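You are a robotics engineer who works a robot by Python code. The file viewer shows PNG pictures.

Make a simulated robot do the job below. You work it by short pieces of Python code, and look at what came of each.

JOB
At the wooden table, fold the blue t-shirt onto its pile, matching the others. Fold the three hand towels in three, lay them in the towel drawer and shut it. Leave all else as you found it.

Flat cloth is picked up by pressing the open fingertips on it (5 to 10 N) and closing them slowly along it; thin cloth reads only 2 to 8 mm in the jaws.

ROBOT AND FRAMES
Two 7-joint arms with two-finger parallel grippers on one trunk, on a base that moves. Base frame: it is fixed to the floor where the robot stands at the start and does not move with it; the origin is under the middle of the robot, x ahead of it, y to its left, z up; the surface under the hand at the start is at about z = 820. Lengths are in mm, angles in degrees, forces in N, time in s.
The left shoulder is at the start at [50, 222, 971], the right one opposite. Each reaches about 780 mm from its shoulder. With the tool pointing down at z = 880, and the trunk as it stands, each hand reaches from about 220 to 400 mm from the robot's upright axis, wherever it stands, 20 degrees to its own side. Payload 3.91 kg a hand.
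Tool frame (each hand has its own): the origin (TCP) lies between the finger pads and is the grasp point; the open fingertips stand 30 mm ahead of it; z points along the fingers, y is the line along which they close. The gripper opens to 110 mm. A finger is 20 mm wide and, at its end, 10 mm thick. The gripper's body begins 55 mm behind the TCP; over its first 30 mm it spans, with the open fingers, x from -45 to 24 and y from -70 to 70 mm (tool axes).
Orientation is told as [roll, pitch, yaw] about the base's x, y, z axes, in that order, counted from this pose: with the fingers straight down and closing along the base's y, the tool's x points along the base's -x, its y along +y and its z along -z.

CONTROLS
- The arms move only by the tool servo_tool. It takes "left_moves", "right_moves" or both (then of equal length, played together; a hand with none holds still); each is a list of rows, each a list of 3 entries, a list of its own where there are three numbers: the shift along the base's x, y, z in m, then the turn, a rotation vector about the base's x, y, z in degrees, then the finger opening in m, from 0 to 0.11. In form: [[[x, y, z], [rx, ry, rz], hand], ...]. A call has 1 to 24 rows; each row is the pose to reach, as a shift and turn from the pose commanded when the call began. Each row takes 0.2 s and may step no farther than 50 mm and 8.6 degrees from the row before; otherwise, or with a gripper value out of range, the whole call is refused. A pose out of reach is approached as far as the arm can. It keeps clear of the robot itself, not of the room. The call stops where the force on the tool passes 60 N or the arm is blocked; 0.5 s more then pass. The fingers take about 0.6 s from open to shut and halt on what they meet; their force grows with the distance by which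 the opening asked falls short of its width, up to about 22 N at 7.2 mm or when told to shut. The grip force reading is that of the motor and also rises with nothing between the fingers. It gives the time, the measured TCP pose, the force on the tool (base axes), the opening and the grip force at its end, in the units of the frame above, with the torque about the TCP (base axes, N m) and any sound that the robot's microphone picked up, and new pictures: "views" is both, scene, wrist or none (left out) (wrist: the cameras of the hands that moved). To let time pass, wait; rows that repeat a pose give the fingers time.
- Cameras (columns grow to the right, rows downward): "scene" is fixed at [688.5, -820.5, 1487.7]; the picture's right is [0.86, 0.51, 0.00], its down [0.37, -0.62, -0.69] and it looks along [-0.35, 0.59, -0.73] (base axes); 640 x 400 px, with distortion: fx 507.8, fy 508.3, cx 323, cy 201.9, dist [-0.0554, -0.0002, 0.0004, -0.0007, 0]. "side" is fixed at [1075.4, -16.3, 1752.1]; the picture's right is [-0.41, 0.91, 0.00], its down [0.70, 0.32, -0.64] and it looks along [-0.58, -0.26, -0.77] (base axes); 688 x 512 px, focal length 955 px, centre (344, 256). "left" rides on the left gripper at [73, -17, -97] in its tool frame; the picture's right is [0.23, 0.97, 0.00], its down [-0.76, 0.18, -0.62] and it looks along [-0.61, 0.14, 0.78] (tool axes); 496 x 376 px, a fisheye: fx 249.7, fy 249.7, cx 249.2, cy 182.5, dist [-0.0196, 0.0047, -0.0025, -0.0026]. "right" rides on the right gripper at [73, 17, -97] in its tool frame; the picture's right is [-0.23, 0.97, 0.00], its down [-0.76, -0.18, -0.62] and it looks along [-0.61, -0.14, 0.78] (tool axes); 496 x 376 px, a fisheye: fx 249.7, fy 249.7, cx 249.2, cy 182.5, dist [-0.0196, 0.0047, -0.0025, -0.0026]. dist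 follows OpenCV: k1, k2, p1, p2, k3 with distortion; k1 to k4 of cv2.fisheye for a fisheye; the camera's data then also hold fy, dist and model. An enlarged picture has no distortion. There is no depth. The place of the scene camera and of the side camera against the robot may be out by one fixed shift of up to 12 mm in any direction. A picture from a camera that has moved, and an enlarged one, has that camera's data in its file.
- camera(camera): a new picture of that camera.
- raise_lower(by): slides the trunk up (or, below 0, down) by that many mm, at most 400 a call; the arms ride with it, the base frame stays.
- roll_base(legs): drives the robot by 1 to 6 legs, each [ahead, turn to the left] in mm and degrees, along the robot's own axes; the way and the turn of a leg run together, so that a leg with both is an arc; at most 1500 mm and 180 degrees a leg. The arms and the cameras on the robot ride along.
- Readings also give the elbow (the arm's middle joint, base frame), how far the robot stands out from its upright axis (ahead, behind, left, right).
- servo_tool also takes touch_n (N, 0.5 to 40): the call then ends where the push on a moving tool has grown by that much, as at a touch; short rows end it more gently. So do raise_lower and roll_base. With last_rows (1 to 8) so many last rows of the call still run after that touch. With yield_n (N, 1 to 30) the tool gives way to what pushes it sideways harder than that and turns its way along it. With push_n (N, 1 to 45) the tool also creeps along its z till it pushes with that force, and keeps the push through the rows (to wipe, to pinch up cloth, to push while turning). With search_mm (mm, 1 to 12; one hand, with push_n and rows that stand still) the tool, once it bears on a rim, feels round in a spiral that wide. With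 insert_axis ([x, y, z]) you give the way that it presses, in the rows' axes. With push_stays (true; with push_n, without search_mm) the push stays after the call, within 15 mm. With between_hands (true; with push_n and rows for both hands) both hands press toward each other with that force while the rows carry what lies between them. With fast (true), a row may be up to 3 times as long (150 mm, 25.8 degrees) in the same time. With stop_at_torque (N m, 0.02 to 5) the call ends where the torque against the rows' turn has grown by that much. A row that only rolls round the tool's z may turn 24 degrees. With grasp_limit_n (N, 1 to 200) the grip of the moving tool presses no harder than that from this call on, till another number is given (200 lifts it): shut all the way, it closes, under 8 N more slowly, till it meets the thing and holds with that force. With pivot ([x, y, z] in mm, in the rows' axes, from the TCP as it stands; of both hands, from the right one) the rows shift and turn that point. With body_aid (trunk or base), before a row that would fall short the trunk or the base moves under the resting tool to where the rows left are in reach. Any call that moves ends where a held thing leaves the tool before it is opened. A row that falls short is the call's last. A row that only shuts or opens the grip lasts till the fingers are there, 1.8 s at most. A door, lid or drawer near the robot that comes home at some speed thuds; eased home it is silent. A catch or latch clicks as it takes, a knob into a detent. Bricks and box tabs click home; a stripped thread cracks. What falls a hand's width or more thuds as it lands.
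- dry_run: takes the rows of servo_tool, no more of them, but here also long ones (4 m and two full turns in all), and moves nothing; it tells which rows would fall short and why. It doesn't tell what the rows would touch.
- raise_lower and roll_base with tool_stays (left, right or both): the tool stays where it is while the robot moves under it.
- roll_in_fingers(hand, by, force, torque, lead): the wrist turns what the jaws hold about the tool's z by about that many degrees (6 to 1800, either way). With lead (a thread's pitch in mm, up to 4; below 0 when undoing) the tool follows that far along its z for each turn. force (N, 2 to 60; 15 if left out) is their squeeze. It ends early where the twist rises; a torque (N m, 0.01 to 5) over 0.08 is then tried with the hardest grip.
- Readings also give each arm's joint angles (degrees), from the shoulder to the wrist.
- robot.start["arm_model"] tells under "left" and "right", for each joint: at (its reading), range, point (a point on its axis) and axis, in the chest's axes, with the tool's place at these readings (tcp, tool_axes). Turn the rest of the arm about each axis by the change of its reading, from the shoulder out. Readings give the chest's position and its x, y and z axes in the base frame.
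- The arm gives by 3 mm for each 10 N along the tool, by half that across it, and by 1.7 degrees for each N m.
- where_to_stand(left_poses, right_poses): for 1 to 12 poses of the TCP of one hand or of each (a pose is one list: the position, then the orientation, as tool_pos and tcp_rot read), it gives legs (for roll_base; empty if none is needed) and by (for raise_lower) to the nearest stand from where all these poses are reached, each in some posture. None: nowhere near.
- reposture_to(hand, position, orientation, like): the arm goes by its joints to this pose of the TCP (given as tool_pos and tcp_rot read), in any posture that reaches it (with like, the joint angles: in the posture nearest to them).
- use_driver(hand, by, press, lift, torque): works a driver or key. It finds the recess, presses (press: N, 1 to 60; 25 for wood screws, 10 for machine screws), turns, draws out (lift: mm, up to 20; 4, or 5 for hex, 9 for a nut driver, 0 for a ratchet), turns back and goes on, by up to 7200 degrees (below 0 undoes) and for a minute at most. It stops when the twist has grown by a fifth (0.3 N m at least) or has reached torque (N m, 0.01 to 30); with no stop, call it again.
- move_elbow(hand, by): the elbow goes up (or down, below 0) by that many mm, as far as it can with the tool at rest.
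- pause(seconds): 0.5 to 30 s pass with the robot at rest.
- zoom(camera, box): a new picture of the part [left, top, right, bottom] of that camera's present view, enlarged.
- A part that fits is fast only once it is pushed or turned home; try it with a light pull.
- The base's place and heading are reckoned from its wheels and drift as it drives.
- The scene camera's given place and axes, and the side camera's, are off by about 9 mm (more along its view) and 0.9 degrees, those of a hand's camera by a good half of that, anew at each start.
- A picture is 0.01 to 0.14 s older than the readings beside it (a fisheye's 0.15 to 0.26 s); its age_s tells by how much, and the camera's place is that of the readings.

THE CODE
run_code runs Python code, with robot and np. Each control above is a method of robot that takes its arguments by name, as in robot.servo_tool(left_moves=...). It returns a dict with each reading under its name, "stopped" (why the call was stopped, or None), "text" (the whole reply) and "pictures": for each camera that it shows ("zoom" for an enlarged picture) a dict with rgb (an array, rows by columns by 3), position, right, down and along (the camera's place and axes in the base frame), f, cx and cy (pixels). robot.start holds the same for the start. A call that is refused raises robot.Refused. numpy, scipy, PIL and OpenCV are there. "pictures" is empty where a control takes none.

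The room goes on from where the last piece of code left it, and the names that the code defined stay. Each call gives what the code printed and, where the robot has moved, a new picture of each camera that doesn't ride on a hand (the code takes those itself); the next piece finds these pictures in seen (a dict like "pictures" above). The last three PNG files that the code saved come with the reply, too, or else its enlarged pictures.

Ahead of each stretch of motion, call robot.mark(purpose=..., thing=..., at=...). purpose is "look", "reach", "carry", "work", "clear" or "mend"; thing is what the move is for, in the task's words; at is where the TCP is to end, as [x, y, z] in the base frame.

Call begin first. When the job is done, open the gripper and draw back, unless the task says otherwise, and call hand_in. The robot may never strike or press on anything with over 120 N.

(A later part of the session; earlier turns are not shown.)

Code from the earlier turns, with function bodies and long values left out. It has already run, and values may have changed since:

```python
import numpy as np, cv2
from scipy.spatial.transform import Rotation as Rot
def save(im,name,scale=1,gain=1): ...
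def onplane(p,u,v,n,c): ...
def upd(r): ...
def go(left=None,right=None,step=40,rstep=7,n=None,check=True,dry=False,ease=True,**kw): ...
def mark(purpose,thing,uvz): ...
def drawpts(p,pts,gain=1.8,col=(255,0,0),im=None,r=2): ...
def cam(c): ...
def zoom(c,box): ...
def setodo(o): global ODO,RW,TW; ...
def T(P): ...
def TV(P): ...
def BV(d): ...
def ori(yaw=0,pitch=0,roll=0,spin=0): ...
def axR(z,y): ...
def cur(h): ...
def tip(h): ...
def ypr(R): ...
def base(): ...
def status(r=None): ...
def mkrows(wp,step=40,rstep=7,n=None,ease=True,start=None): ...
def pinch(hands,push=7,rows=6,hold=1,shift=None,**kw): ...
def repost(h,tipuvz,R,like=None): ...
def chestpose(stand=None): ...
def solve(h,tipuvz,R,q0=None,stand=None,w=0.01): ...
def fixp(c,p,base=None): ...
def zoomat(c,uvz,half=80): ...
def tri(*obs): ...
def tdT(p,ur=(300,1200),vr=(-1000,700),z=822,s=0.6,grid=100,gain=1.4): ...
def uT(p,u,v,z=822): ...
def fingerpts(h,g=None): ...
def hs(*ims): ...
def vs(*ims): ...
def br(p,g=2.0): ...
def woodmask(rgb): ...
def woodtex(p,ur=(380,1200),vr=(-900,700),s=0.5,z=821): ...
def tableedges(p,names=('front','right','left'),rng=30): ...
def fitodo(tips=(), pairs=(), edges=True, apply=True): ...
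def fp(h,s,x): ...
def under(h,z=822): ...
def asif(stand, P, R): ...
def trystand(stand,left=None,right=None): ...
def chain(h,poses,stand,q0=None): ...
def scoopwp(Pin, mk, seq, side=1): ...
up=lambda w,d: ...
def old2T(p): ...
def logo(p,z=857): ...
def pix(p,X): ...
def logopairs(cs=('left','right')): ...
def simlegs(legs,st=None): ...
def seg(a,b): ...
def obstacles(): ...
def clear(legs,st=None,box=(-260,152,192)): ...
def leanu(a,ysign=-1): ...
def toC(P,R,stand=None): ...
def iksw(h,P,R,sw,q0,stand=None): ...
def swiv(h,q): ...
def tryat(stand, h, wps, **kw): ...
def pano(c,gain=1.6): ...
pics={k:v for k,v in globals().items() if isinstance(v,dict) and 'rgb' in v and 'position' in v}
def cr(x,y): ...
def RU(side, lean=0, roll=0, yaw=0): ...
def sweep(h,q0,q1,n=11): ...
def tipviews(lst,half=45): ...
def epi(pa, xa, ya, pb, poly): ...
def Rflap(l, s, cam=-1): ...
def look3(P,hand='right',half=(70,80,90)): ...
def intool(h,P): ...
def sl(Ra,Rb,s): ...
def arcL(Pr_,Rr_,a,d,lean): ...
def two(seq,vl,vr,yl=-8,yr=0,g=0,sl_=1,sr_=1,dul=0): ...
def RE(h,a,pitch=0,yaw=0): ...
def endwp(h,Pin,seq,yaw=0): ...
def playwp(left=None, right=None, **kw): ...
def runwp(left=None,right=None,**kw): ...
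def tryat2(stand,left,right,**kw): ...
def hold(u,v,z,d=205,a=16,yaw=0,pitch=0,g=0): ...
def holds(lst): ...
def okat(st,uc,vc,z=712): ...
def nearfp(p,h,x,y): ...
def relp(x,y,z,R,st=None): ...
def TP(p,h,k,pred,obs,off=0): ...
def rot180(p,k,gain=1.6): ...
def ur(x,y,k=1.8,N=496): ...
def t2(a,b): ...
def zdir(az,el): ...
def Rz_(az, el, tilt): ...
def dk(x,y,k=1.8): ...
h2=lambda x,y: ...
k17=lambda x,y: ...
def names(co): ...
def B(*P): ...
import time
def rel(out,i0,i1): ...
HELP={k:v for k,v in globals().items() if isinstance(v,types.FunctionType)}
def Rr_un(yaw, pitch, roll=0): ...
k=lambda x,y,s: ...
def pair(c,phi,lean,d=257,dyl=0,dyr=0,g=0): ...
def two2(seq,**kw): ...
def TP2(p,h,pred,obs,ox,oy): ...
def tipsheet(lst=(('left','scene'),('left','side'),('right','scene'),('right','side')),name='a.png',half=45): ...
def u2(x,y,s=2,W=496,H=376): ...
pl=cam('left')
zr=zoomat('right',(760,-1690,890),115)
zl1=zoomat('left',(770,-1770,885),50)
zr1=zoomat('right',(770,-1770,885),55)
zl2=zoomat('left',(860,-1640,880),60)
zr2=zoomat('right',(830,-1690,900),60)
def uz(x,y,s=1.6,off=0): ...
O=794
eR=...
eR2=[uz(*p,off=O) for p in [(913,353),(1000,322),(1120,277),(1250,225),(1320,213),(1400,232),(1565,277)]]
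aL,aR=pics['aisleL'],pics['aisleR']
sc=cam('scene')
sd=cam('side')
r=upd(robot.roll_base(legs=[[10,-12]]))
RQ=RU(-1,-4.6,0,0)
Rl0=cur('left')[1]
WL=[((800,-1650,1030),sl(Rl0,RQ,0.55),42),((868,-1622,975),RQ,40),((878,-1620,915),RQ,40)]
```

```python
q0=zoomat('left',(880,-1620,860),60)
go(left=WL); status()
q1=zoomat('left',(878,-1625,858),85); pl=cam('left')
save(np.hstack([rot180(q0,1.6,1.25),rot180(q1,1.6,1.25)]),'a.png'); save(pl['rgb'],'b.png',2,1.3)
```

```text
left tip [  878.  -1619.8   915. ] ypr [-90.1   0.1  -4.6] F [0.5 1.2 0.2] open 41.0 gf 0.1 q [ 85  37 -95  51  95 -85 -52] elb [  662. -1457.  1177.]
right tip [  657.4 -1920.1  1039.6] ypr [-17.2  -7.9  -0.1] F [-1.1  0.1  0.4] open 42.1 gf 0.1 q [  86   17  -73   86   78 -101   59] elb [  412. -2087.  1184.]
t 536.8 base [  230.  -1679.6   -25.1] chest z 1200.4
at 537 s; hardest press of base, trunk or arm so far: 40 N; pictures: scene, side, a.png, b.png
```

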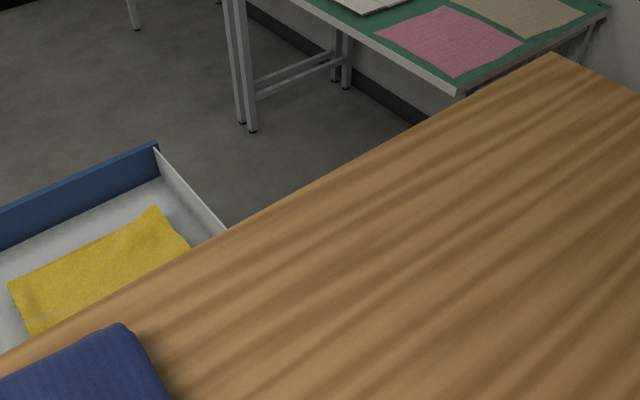

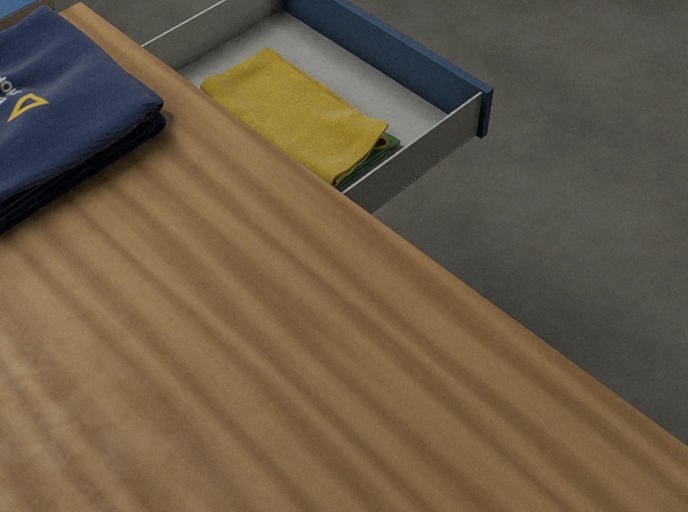

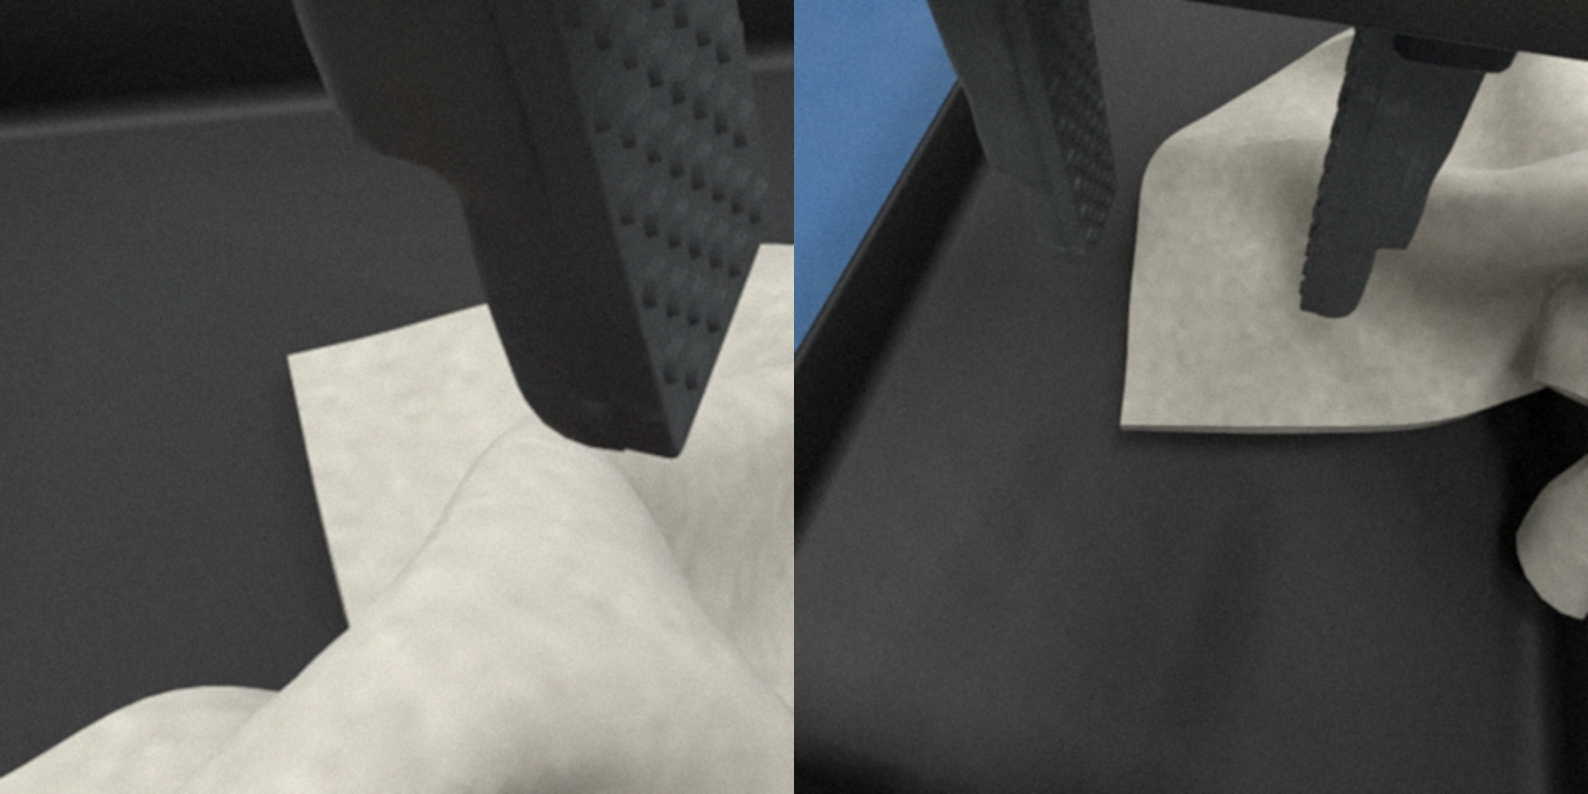

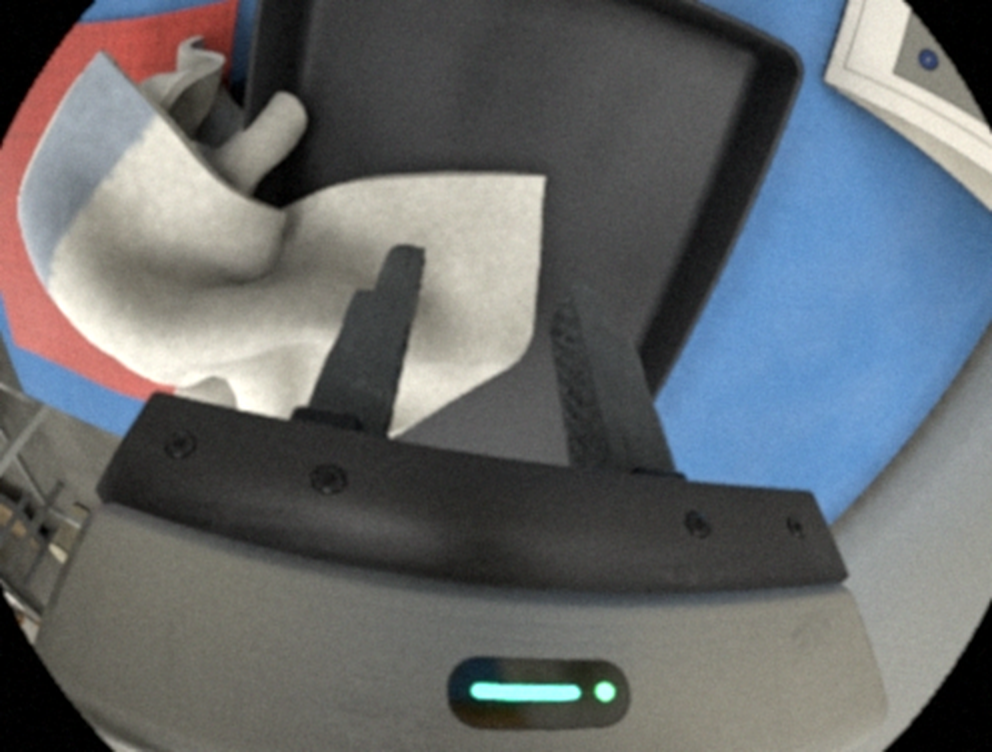

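```python
Q,e=tri((q0,)+uz(288,356),(q1,)+uz(1121,425,off=O)); print(Q,e)
for p in [(1128,330),(1138,230),(1146,170),(1250,426),(1380,426)]: print(p,np.round(uT(q1,*uz(*p,off=O),Q[2]),1))
print(epi(q0,*uz(487,303),q1,[uz(*p,off=O) for p in [(1121,425),(1128,330),(1138,230),(1146,170)]]),epi(q0,*uz(349,628),q1,[uz(*p,off=O) for p in [(1121,425),(1250,426),(1380,426),(1460,413),(1545,385)]]))
```

```text
[  889.2 -1596.8   857.2] [0.7 0.7]
(1128, 330) [  894.3 -1620.5   857.2]
(1138, 230) [  900.2 -1651.    857.2]
(1146, 170) [  903.8 -1672.5   857.2]
(1250, 426) [  857.3 -1604.2   857.2]
(1380, 426) [  824.8 -1612.7   857.2]
(array([  896. , -1629.9,   858.5]), np.float64(0.1)) (array([  836.2, -1610.1,   856.3]), np.float64(0.1))
at 537 s; hardest press of base, trunk or arm so far: 40 N; pictures: none, as the robot has not moved
```

```python
RQ=RU(-1,-4.6,0,11.5)
go(left=[((880,-1618,880),RQ,40),((880,-1618,856),RQ,40)],step=16); status()
pinch(['left'],push=6,rows=6,shift={'left':np.array([-4,-0.8,0.6])}); status()
q2=zoomat('left',tip('left'),90); save(q2['rgb'],'a.png',1.8,1.4)
```

```text
left tip [  880.3 -1618.1   856.9] ypr [-78.8   0.1  -4.5] F [-1.2  0.1  1.5] open 40.6 gf 0.0 q [ 79  34 -97  45  96 -78 -44] elb [  660. -1469.  1150.]
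right tip [  657.4 -1920.1  1039.6] ypr [-17.2  -7.9  -0.1] F [-0.9 -0.   0.1] open 42.1 gf 0.1 q [  86   17  -73   86   78 -101   59] elb [  412. -2087.  1184.]
t 538.3 base [  230.  -1679.6   -25.1] chest z 1199.5
left tip [  877.  -1619.4   857. ] ypr [-78.2  -0.2  -4.7] F [-0.5 -0.6  6.1] open 6.6 gf 3.2 q [ 79  35 -96  46  96 -78 -42] elb [  659. -1465.  1150.]
right tip [  657.  -1920.2  1039.7] ypr [-17.2  -7.9  -0.1] F [-0.7 -0.   0.3] open 42.1 gf 0.1 q [  86   17  -73   86   78 -101   59] elb [  412. -2087.  1184.]
t 545.2 base [  230.  -1679.6   -25.1] chest z 1199.4
at 545 s; hardest press of base, trunk or arm so far: 40 N; pictures: scene, side, a.png
```

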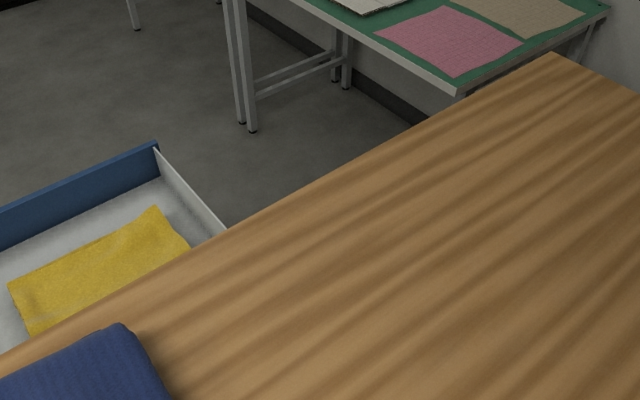

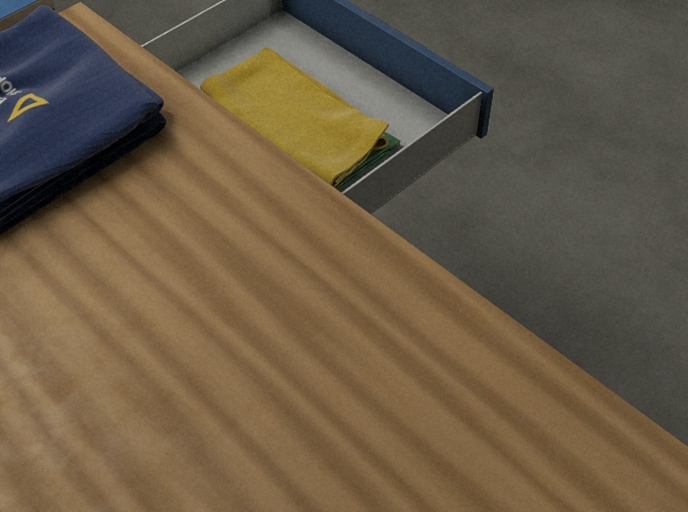

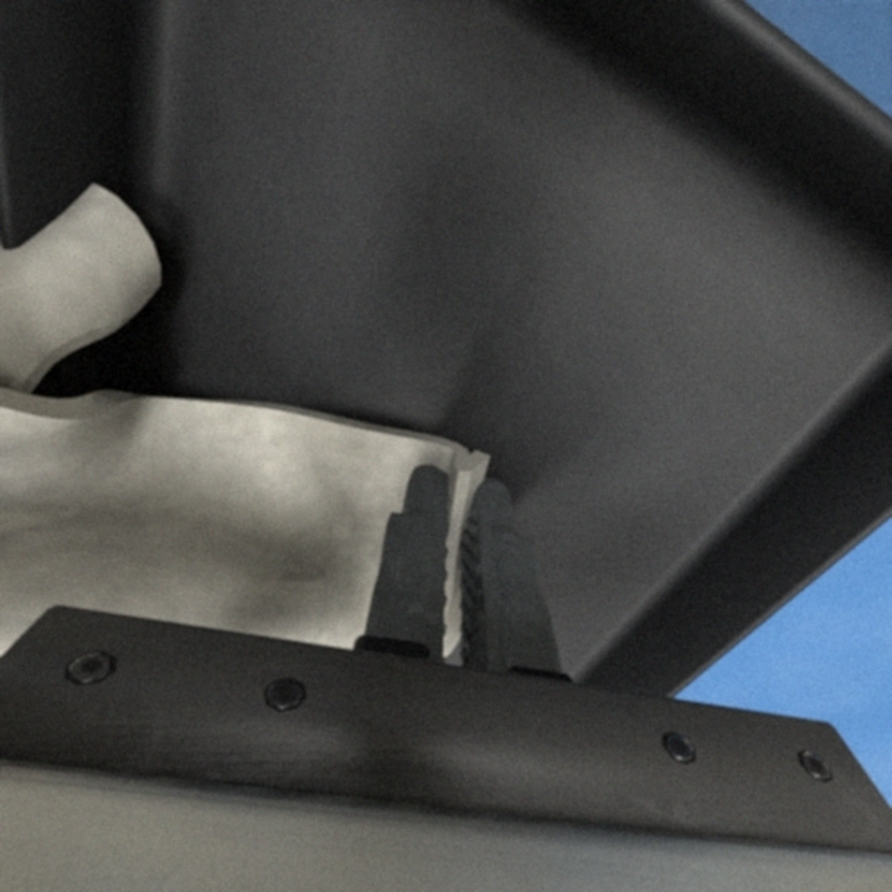

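```python
WL=[((868,-1622,930),RU(-1,-2,0,9),0),((820,-1660,1090),RU(-1,8,0,-5),0),((755,-1705,1235),RU(-1,18,0,-20),0)]
l=zdir(48,15); Rr=Rflap(l,(0,0,1),cam=1); Pr=np.array([735,-1750,985.])-165*l
Rr0=cur('right')[1]; print(Pr,np.degrees(Rot.from_matrix(Rr@Rr0.T).magnitude()))
WR=[(tip('right')*0.75+Pr*0.25,sl(Rr0,Rr,0.25),40),(tip('right')*0.35+Pr*0.65,sl(Rr0,Rr,0.65),40),(Pr,Rr,40)]
q=None
for w in WR: o=solve('right',*w[:2],q0=q); q=o[0]; print(o)
print(solve('right',Pr+185*l,Rr,q0=q),solve('left',*WL[-1][:2]))
go(left=WL,right=WR,rstep=7.5,dry=True)
```

```text
[  628.4 -1868.4  1027.7] 132.43403498569631
(array([ 78.5,  21.6, -64.1,  83.5,  89.5, -95.8,  76.4]), np.float64(0.0), np.float64(0.0), array([  391.2, -2104.4,  1151.6]))
(array([ 58.8,  34.3, -51.9,  95.2, 101.4, -71.9, 107.8]), np.float64(0.0), np.float64(0.0), array([  315.1, -2137. ,  1078.2]))
(array([ 34.8,  42.2, -44.5, 114.2,  92.2, -37.5, 143.4]), np.float64(0.0), np.float64(0.0), array([  226.5, -2133.9,  1018.7]))
(array([ 43.2,  10.4, -56.6,  85.3,  75. , -32.3, 145.7]), np.float64(0.0), np.float64(0.0), array([  352.7, -2025. ,   991.5])) (array([ 118.8,   39.9,  -83.4,   89.1,   97.3, -104.9,  -34.8]), np.float64(0.0), np.float64(0.0), array([  631.5, -1429.3,  1317.6]))
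19 rows: every row is in reach
at 545 s; hardest press of base, trunk or arm so far: 40 N; pictures: scene, side
```

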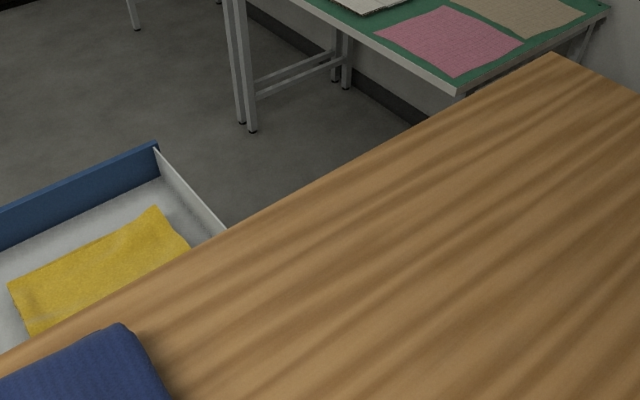

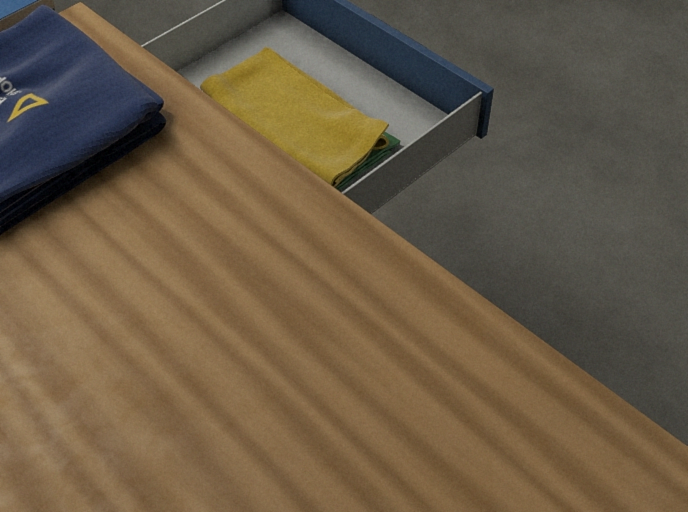

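```python
mark('carry','white hand towel',WL[-1][0])
go(left=WL,right=WR,rstep=7.5); status()
time.sleep(1)
pl=cam('left'); pr=cam('right')
zl=zoomat('left',(745,-1730,980),70); zr=zoomat('right',(740,-1740,1000),100)
save(np.hstack([pl['rgb'],pr['rgb']]),'a.png',1.6,1.3); save(zl['rgb'],'b.png',2,1.3); save(zr['rgb'],'c.png',2,1.3)
```

```text
left tip [  754.1 -1704.4  1232.5] ypr [-109.9    0.3   18. ] F [-1.6  0.9 -1.2] open 6.2 gf 2.1 q [ 119   40  -84   90   98 -104  -34] elb [  631. -1427.  1319.]
right tip [  629.7 -1867.8  1027.1] ypr [-132.1   75.1   -0.2] F [-1.3  0.2 -0.2] open 39.4 gf 0.1 q [ 34  42 -44 114  92 -38 143] elb [  227. -2132.  1017.]
t 550.1 base [  230.  -1679.6   -25.1] chest z 1199.7
at 552 s; hardest press of base, trunk or arm so far: 40 N; pictures: scene, side, a.png, b.png, c.png
```

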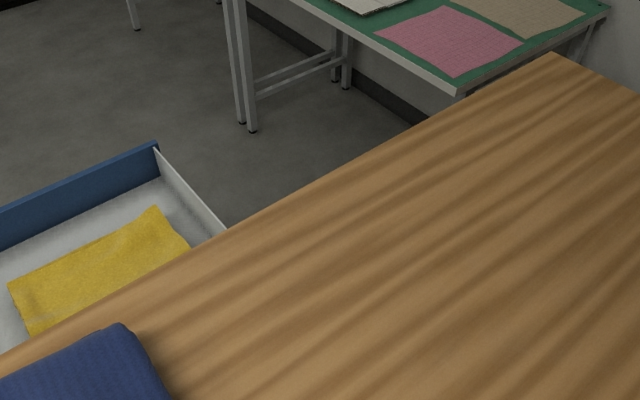

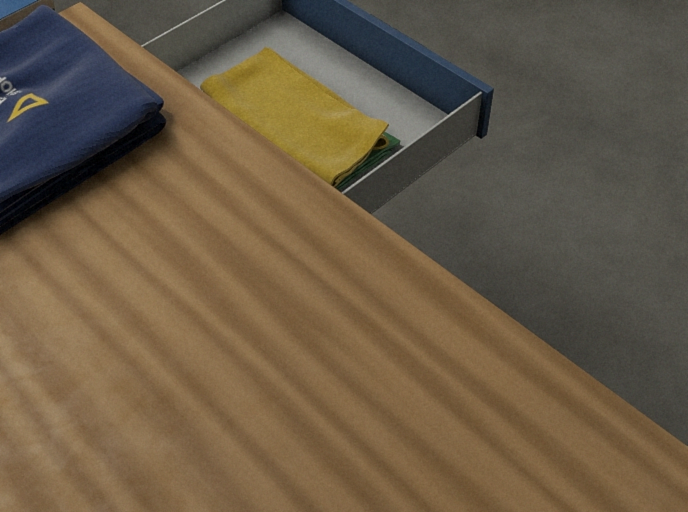

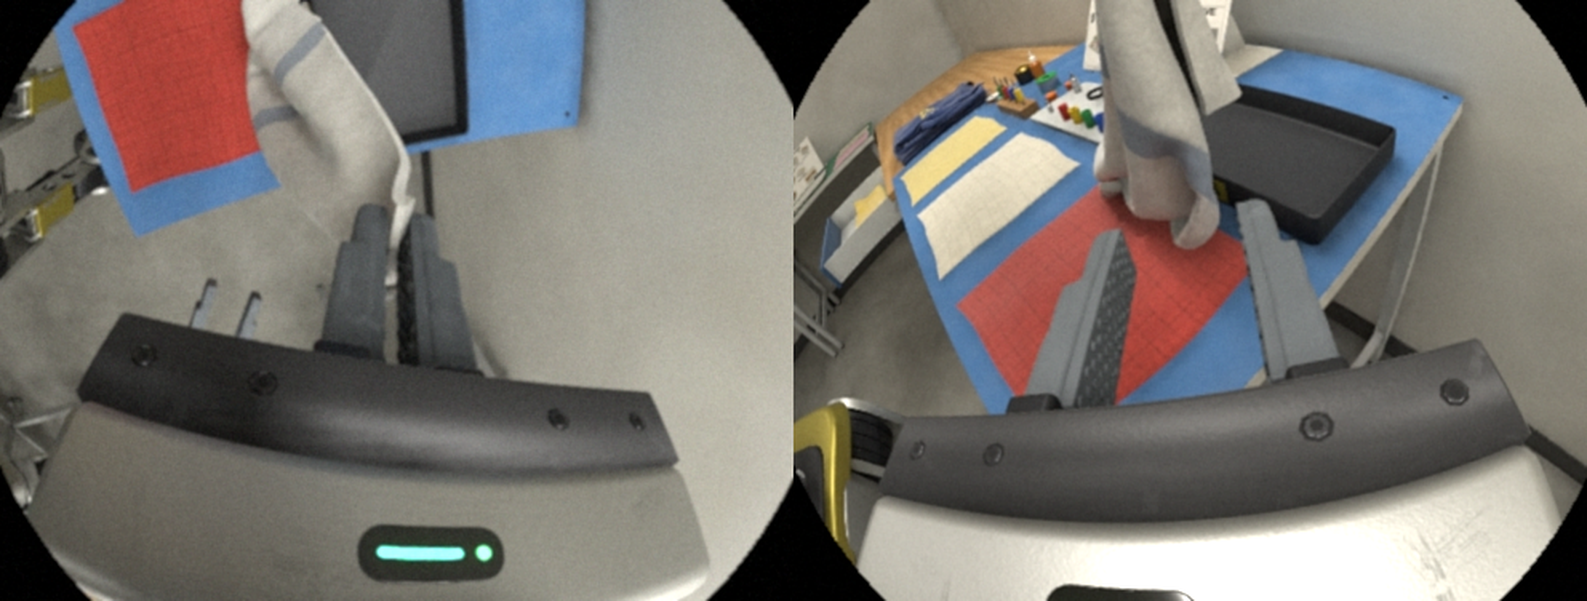

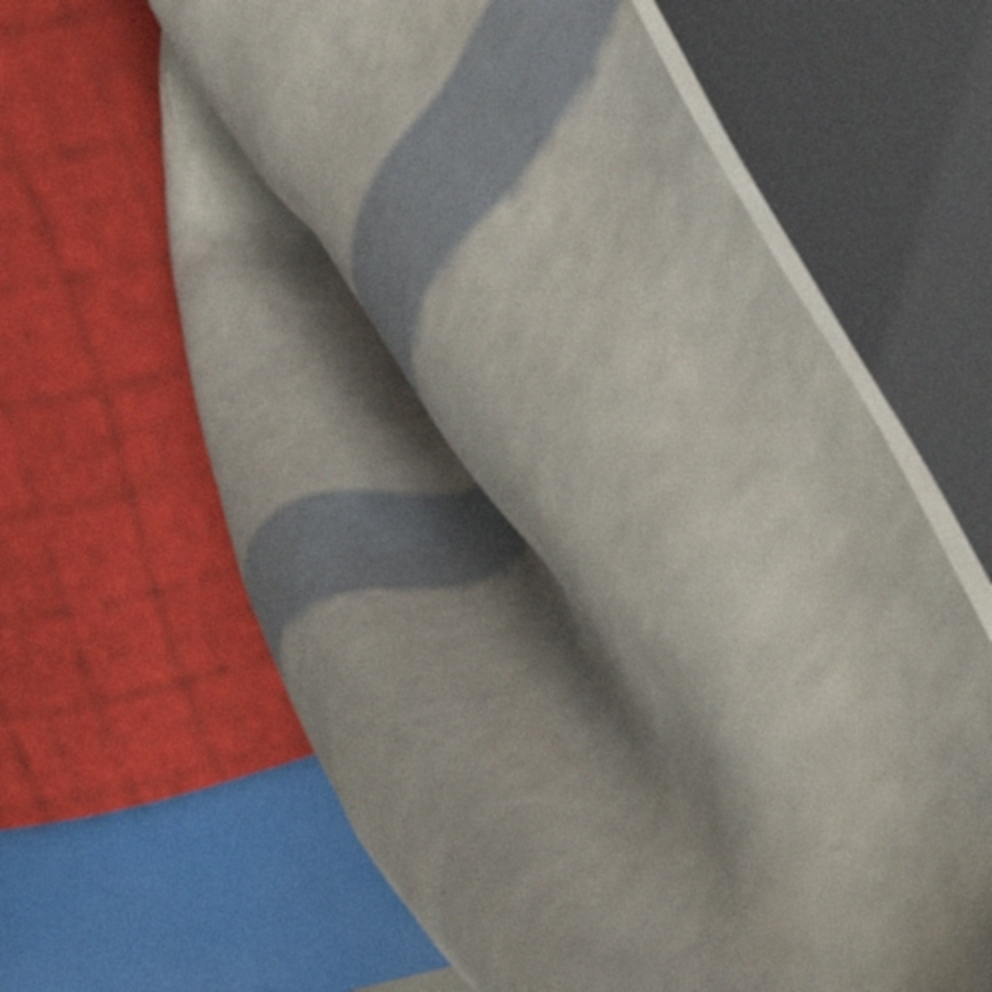

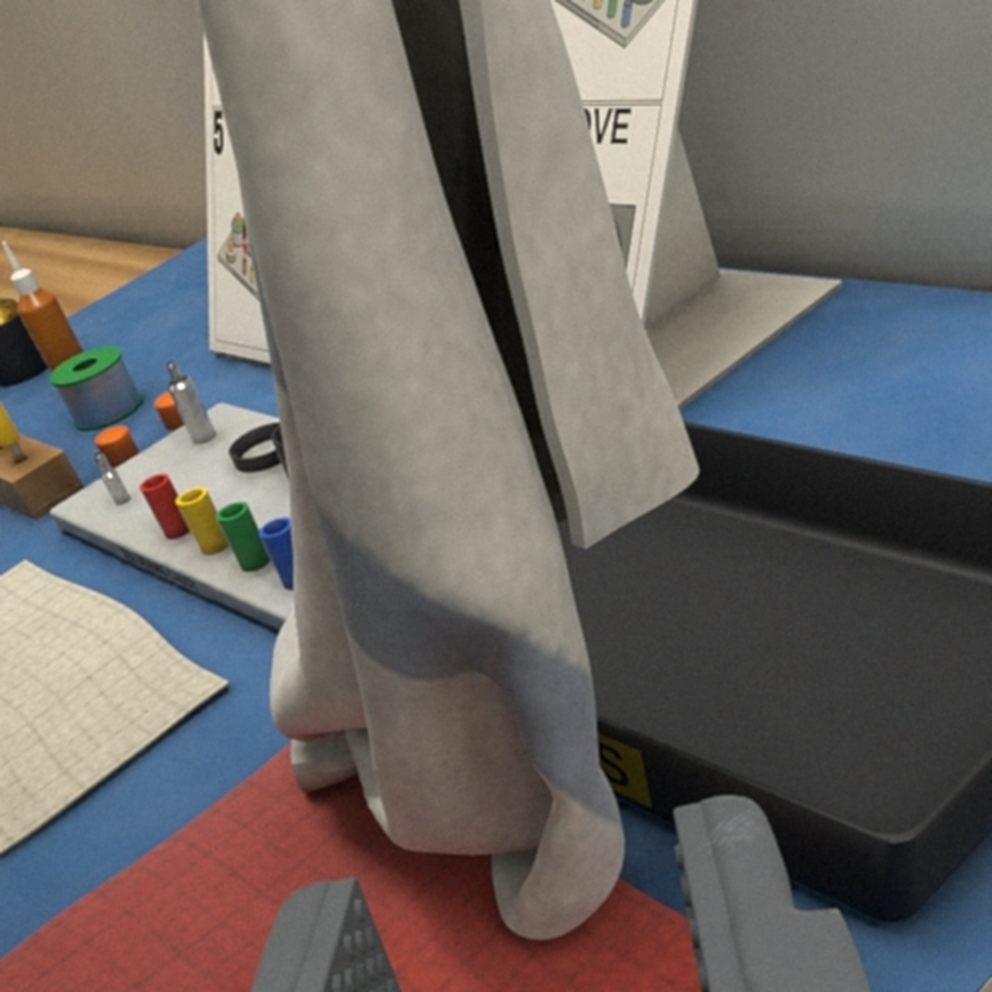

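```python
zrA=zr
for v_ in (-1800,-1780,-1760,-1740,-1720):
    P=onplane(zr,*h2(578,546),(0,1,0),v_); F=onplane(zr,*h2(698,478),(0,1,0),v_)
    print(np.round(P),round(np.linalg.norm(P-tip('left'))),np.round(intool('right',P)),np.round(F))
print(zr['position'])
zr2=zoom('right',[190,0,310,90]); save(zr2['rgb'],'a.png',2,1.5)
```

```text
[  707. -1800.  1017.] 241 [ 16.  12. 101.] [  742. -1800.  1012.]
[  723. -1780.  1003.] 244 [  9.  11. 130.] [  763. -1780.   997.]
[  740. -1760.   989.] 250 [  2.  10. 159.] [  784. -1760.   982.]
[  757. -1740.   974.] 260 [ -4.   9. 188.] [  805. -1740.   968.]
[  774. -1720.   960.] 273 [-12.   9. 216.] [  827. -1720.   953.]
[  577.8 -1953.6  1125.3]
at 552 s; hardest press of base, trunk or arm so far: 40 N; pictures: a.png
```

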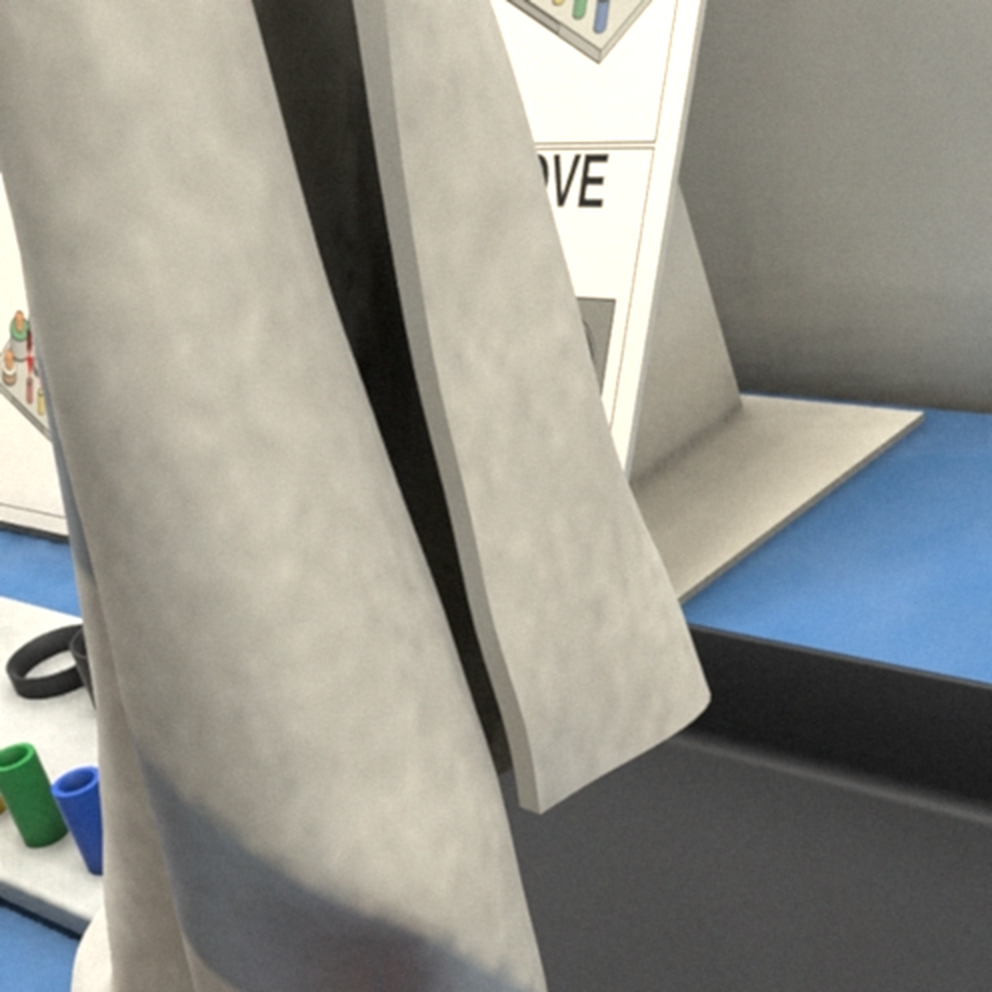

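```python
l=zdir(37,15); Rr=Rflap(l,(0,0,1),cam=1); Pr=np.array([752,-1746,998.])-62*l
mark('reach','white hand towel',(765,-1738,995))
go(right=[(Pr,Rr,36)],step=26); status()
zrB=zoomat('right',(757,-1740,990),75); save(zrB['rgb'],'a.png',2,1.5); print(zrB['position'])
```

```text
left tip [  754.1 -1704.4  1232.3] ypr [-110.     0.3   18. ] F [-0.9  0.1 -1.2] open 6.2 gf 2.2 q [ 119   40  -84   90   98 -104  -34] elb [  631. -1427.  1319.]
right tip [  704.2 -1781.7  1014.2] ypr [-143.4   74.9   -0.2] F [-0.4 -0.4  0.3] open 36.3 gf 0.0 q [ 30  15 -44 108  46 -43 169] elb [  297. -2026.   956.]
t 554.1 base [  230.  -1679.6   -25.1] chest z 1200.3
[  636.8 -1855.8  1113. ]
at 554 s; hardest press of base, trunk or arm so far: 40 N; pictures: scene, side, a.png
```

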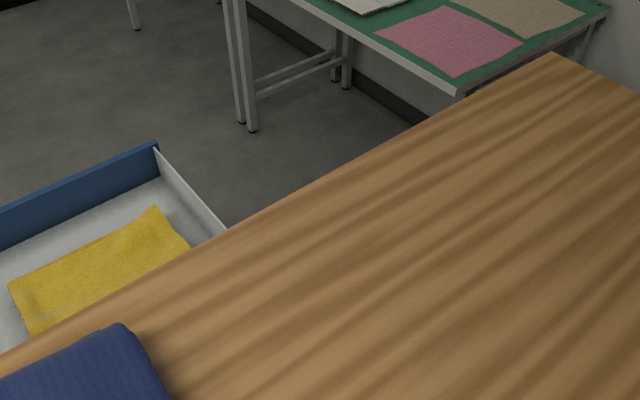

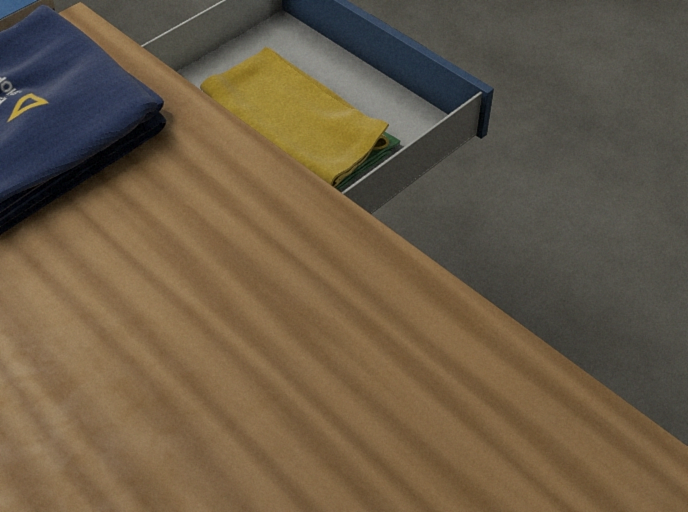

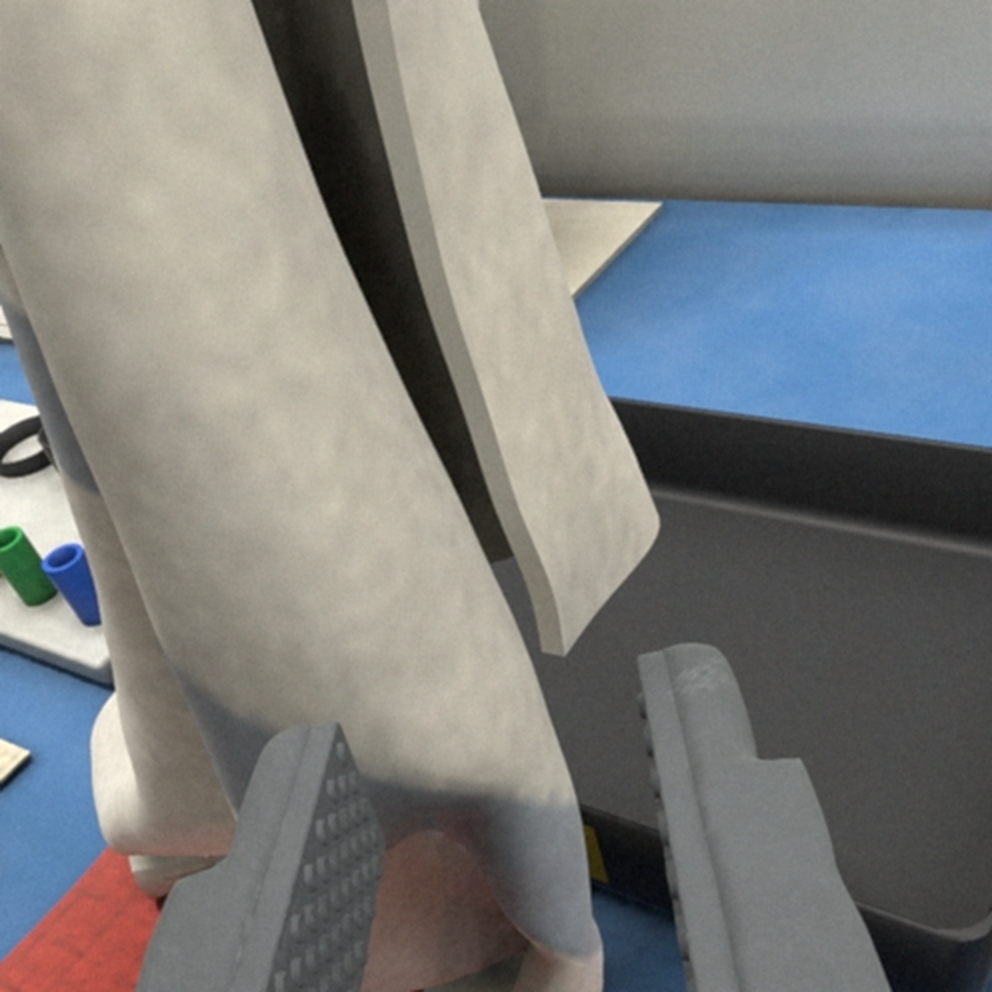

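```python
for n,a,b in [('P outer',(583,547),(565,655)),('P inner',(572,543),(544,651)),('fold',(698,476),(659,530)),('stripe1',(585,673),(572,803)),('stripe2',(490,677),(440,830)),('back edge',(563,520),(502,560))]:
    P,e=tri((zrA,)+h2(*a),(zrB,)+h2(*b)); print(n,np.round(P,1),np.round(e,1),np.round(intool('right',P),1))
print(tri((zr2,)+h2(540,813),(zrB,)+h2(565,655)),tri((zr2,)+h2(710,698),(zrB,)+h2(659,530)))
es=[h2(*p) for p in [(555,653),(547,600),(515,520),(480,420),(440,300),(405,170),(372,0)]]
for p in [(520,720),(490,630),(455,500),(420,350),(395,200)]:
    P,e=epi(zr2,*h2(*p),zrB,es); print('edge',P,e,np.round(intool('right',P),1))
```

```text
P outer [  743.8 -1759.4   987.2] [1.4 1.4] [-14.3   5.9  50.5]
P inner [  744.  -1755.    986.9] [1.1 1.1] [-13.9   2.5  53.3]
fold [  794.7 -1749.5   975. ] [0.6 0.6] [-13.9  28.5  98.7]
stripe1 [  736.8 -1757.7   954.9] [1.4 1.4] [-46.7   0.4  54.5]
stripe2 [  719.  -1739.7   959. ] [1. 1.] [-43.6 -24.7  50.1]
back edge [  777.5 -1716.3   968.6] [3.9 3.9] [-18.5  -8.3 106.4]
(array([  745.3, -1758.1,   985.6]), array([1.3, 1.3])) (array([  793.1, -1751. ,   976.9]), array([1.1, 1.1]))
edge [  737.3 -1765.7  1005.9] 0.0 [ 1.4  7.1 37. ]
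edge [  733.1 -1768.3  1021.4] 0.0 [15.1  6.6 28.2]
edge [  733.1 -1766.8  1038. ] 0.1 [31.4  5.4 24.8]
edge [  736.6 -1762.2  1053.6] 0.0 [47.9  3.8 26.1]
edge [  740.4 -1759.2  1067.8] 0.0 [62.8  3.7 27. ]
at 554 s; hardest press of base, trunk or arm so far: 40 N; pictures: none, as the robot has not moved
```

```python
t0=tip('right'); Rr=cur('right')[1]
W=[(t0+Rr@np.array(d),Rr,g) for d,g in [((3,8,10),33),((6,14,24),31),((6,14.5,38),31),((6,15,50),31),((6,15.5,62),31),((6,16,71),31)]]
runwp(right=W); status()
zrC=zoomat('right',tip('right'),80); save(zrC['rgb'],'a.png',2,1.7)
```

```text
left tip [  754.  -1704.5  1232.4] ypr [-110.     0.3   18. ] F [-1.3 -0.5 -0.7] open 6.2 gf 3.0 q [ 119   40  -84   90   98 -104  -34] elb [  631. -1427.  1319.]
right tip [  769.4 -1752.9  1001.7] ypr [-143.3   74.9   -0.1] F [-1.  -0.2  0.8] open 31.2 gf 0.0 q [ 32  -1 -38  89  47 -44 155] elb [  340. -1956.   956.]
t 555.8 base [  230.  -1679.6   -25.1] chest z 1200.2
at 556 s; hardest press of base, trunk or arm so far: 40 N; pictures: scene, side, a.png
```

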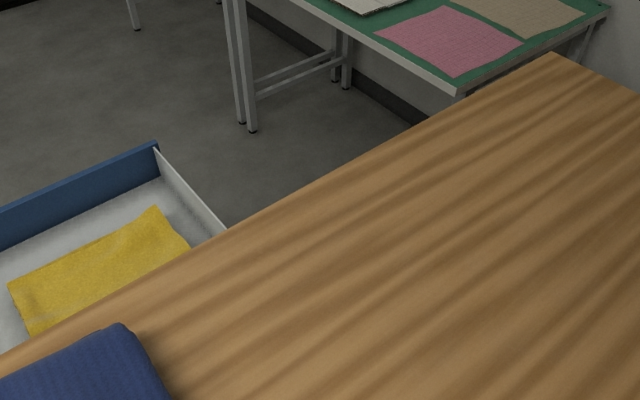

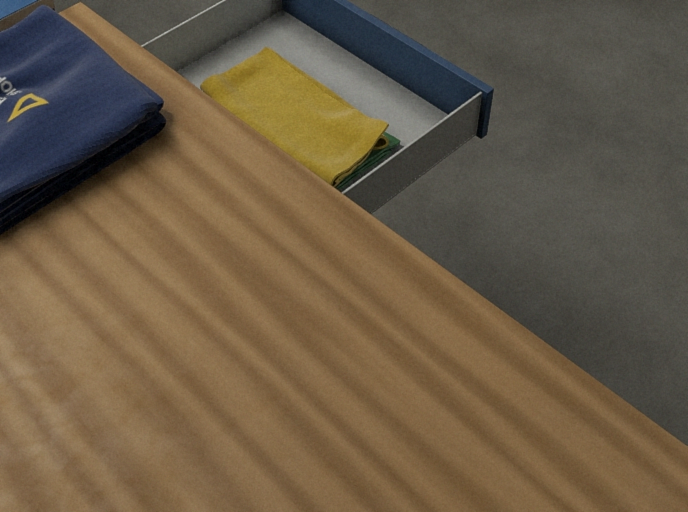

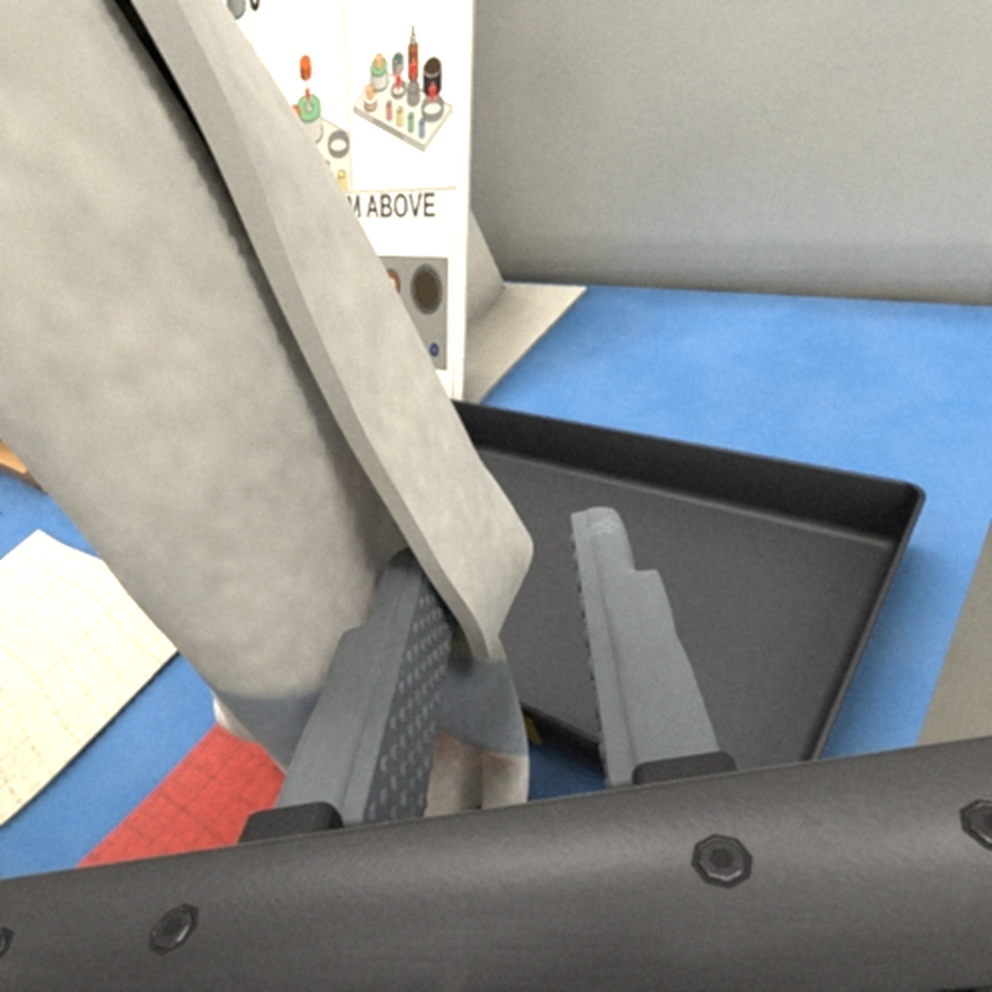

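```python
Rr=cur('right')[1]; t1=tip('right')
P,e=tri((zrB,)+h2(555,653),(zrC,)+h2(481,657)); print(P,e,intool('right',P))
P,e=tri((zrB,)+h2(659,530),(zrC,)+h2(532,548)); print(P,e,intool('right',P))
for x in (-10,-15,-20,-25):
    n=Rr[:,0]; print(x,np.round(intool('right',onplane(zrC,*h2(481,657),n,n@t1+x)),1))
z_=zoomat('right',t1+Rr@np.array([0,-8,-5]),32); save(drawpts(z_,fingerpts('right'),1.7),'a.png',2)
```

```text
[  756.6 -1745.9   974.2] [1.3 1.3] [-28.1 -13.3   1.3]
[  788.4 -1748.3   982.1] [5.3 5.3] [-14.2   7.7  22.5]
-10 [-10.   -8.3 -20.4]
-15 [-15.  -10.1 -14.1]
-20 [-20.  -11.8  -7.8]
-25 [-25.  -13.5  -1.5]
at 556 s; hardest press of base, trunk or arm so far: 40 N; pictures: a.png
```

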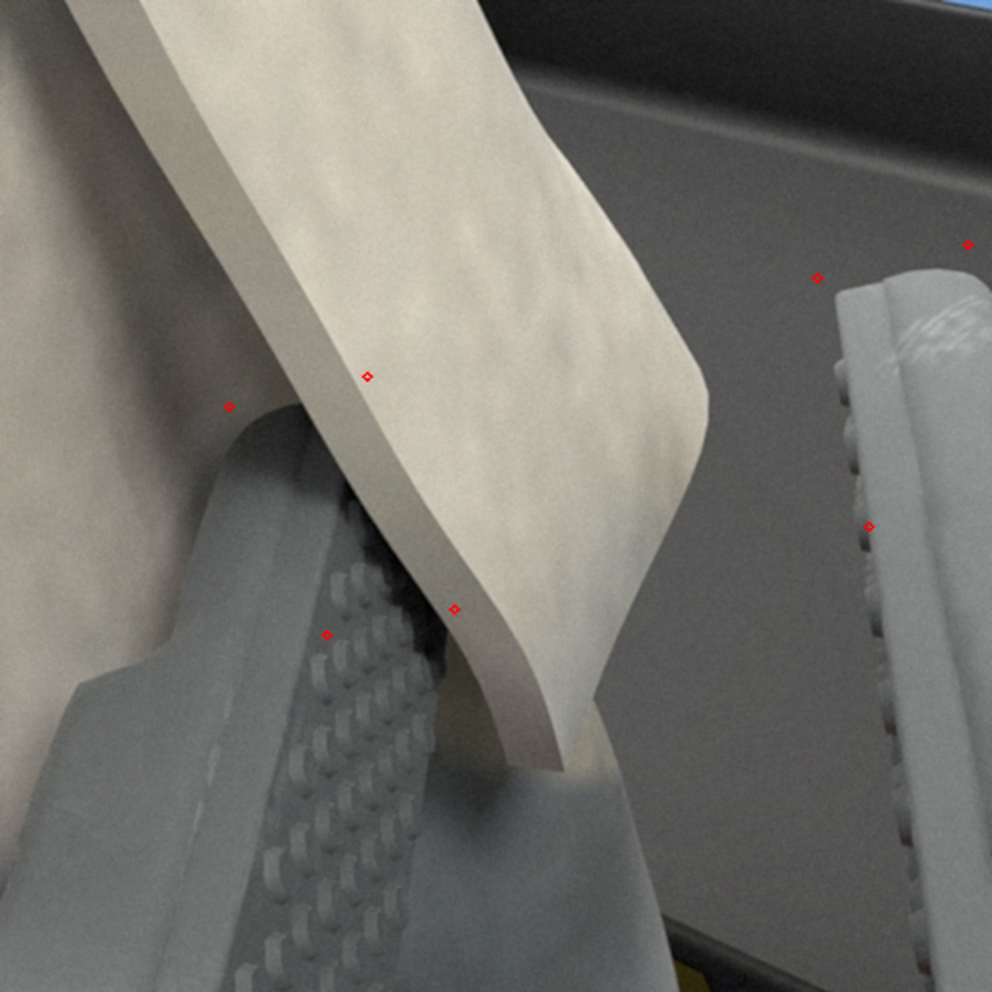

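```python
tl=tip('left'); Rl0=cur('left')[1]; yv=Rr[:,1].copy(); yv[2]=0; print(yv)
WL=[(tl+yv*s,Rl0,0) for s in (5,12,19,24)]
WR=[(t1+Rr@np.array([0,y,0]),Rr,g) for y,g in ((1.5,36),(3.5,41),(5,44),(6,46))]
runwp(left=WL,right=WR); status(); time.sleep(1)
zrD=zoomat('right',tip('right'),80); save(zrD['rgb'],'a.png',2,1.7)
```

```text
[ 0.6 -0.8  0. ]
left tip [  768.4 -1723.4  1232.1] ypr [-110.     0.3   18. ] F [-1.6 -0.2  0.3] open 6.2 gf 2.6 q [ 118   36  -85   84   96 -103  -36] elb [  635. -1448.  1321.]
right tip [  772.9 -1757.7  1001.5] ypr [-143.3   74.9   -0.1] F [-0.9  0.2  0.3] open 44.5 gf 0.1 q [ 32  -1 -38  88  48 -44 154] elb [  343. -1958.   958.]
t 557.2 base [  230.  -1679.6   -25.1] chest z 1200.2
at 560 s; hardest press of base, trunk or arm so far: 40 N; pictures: scene, side, a.png
```

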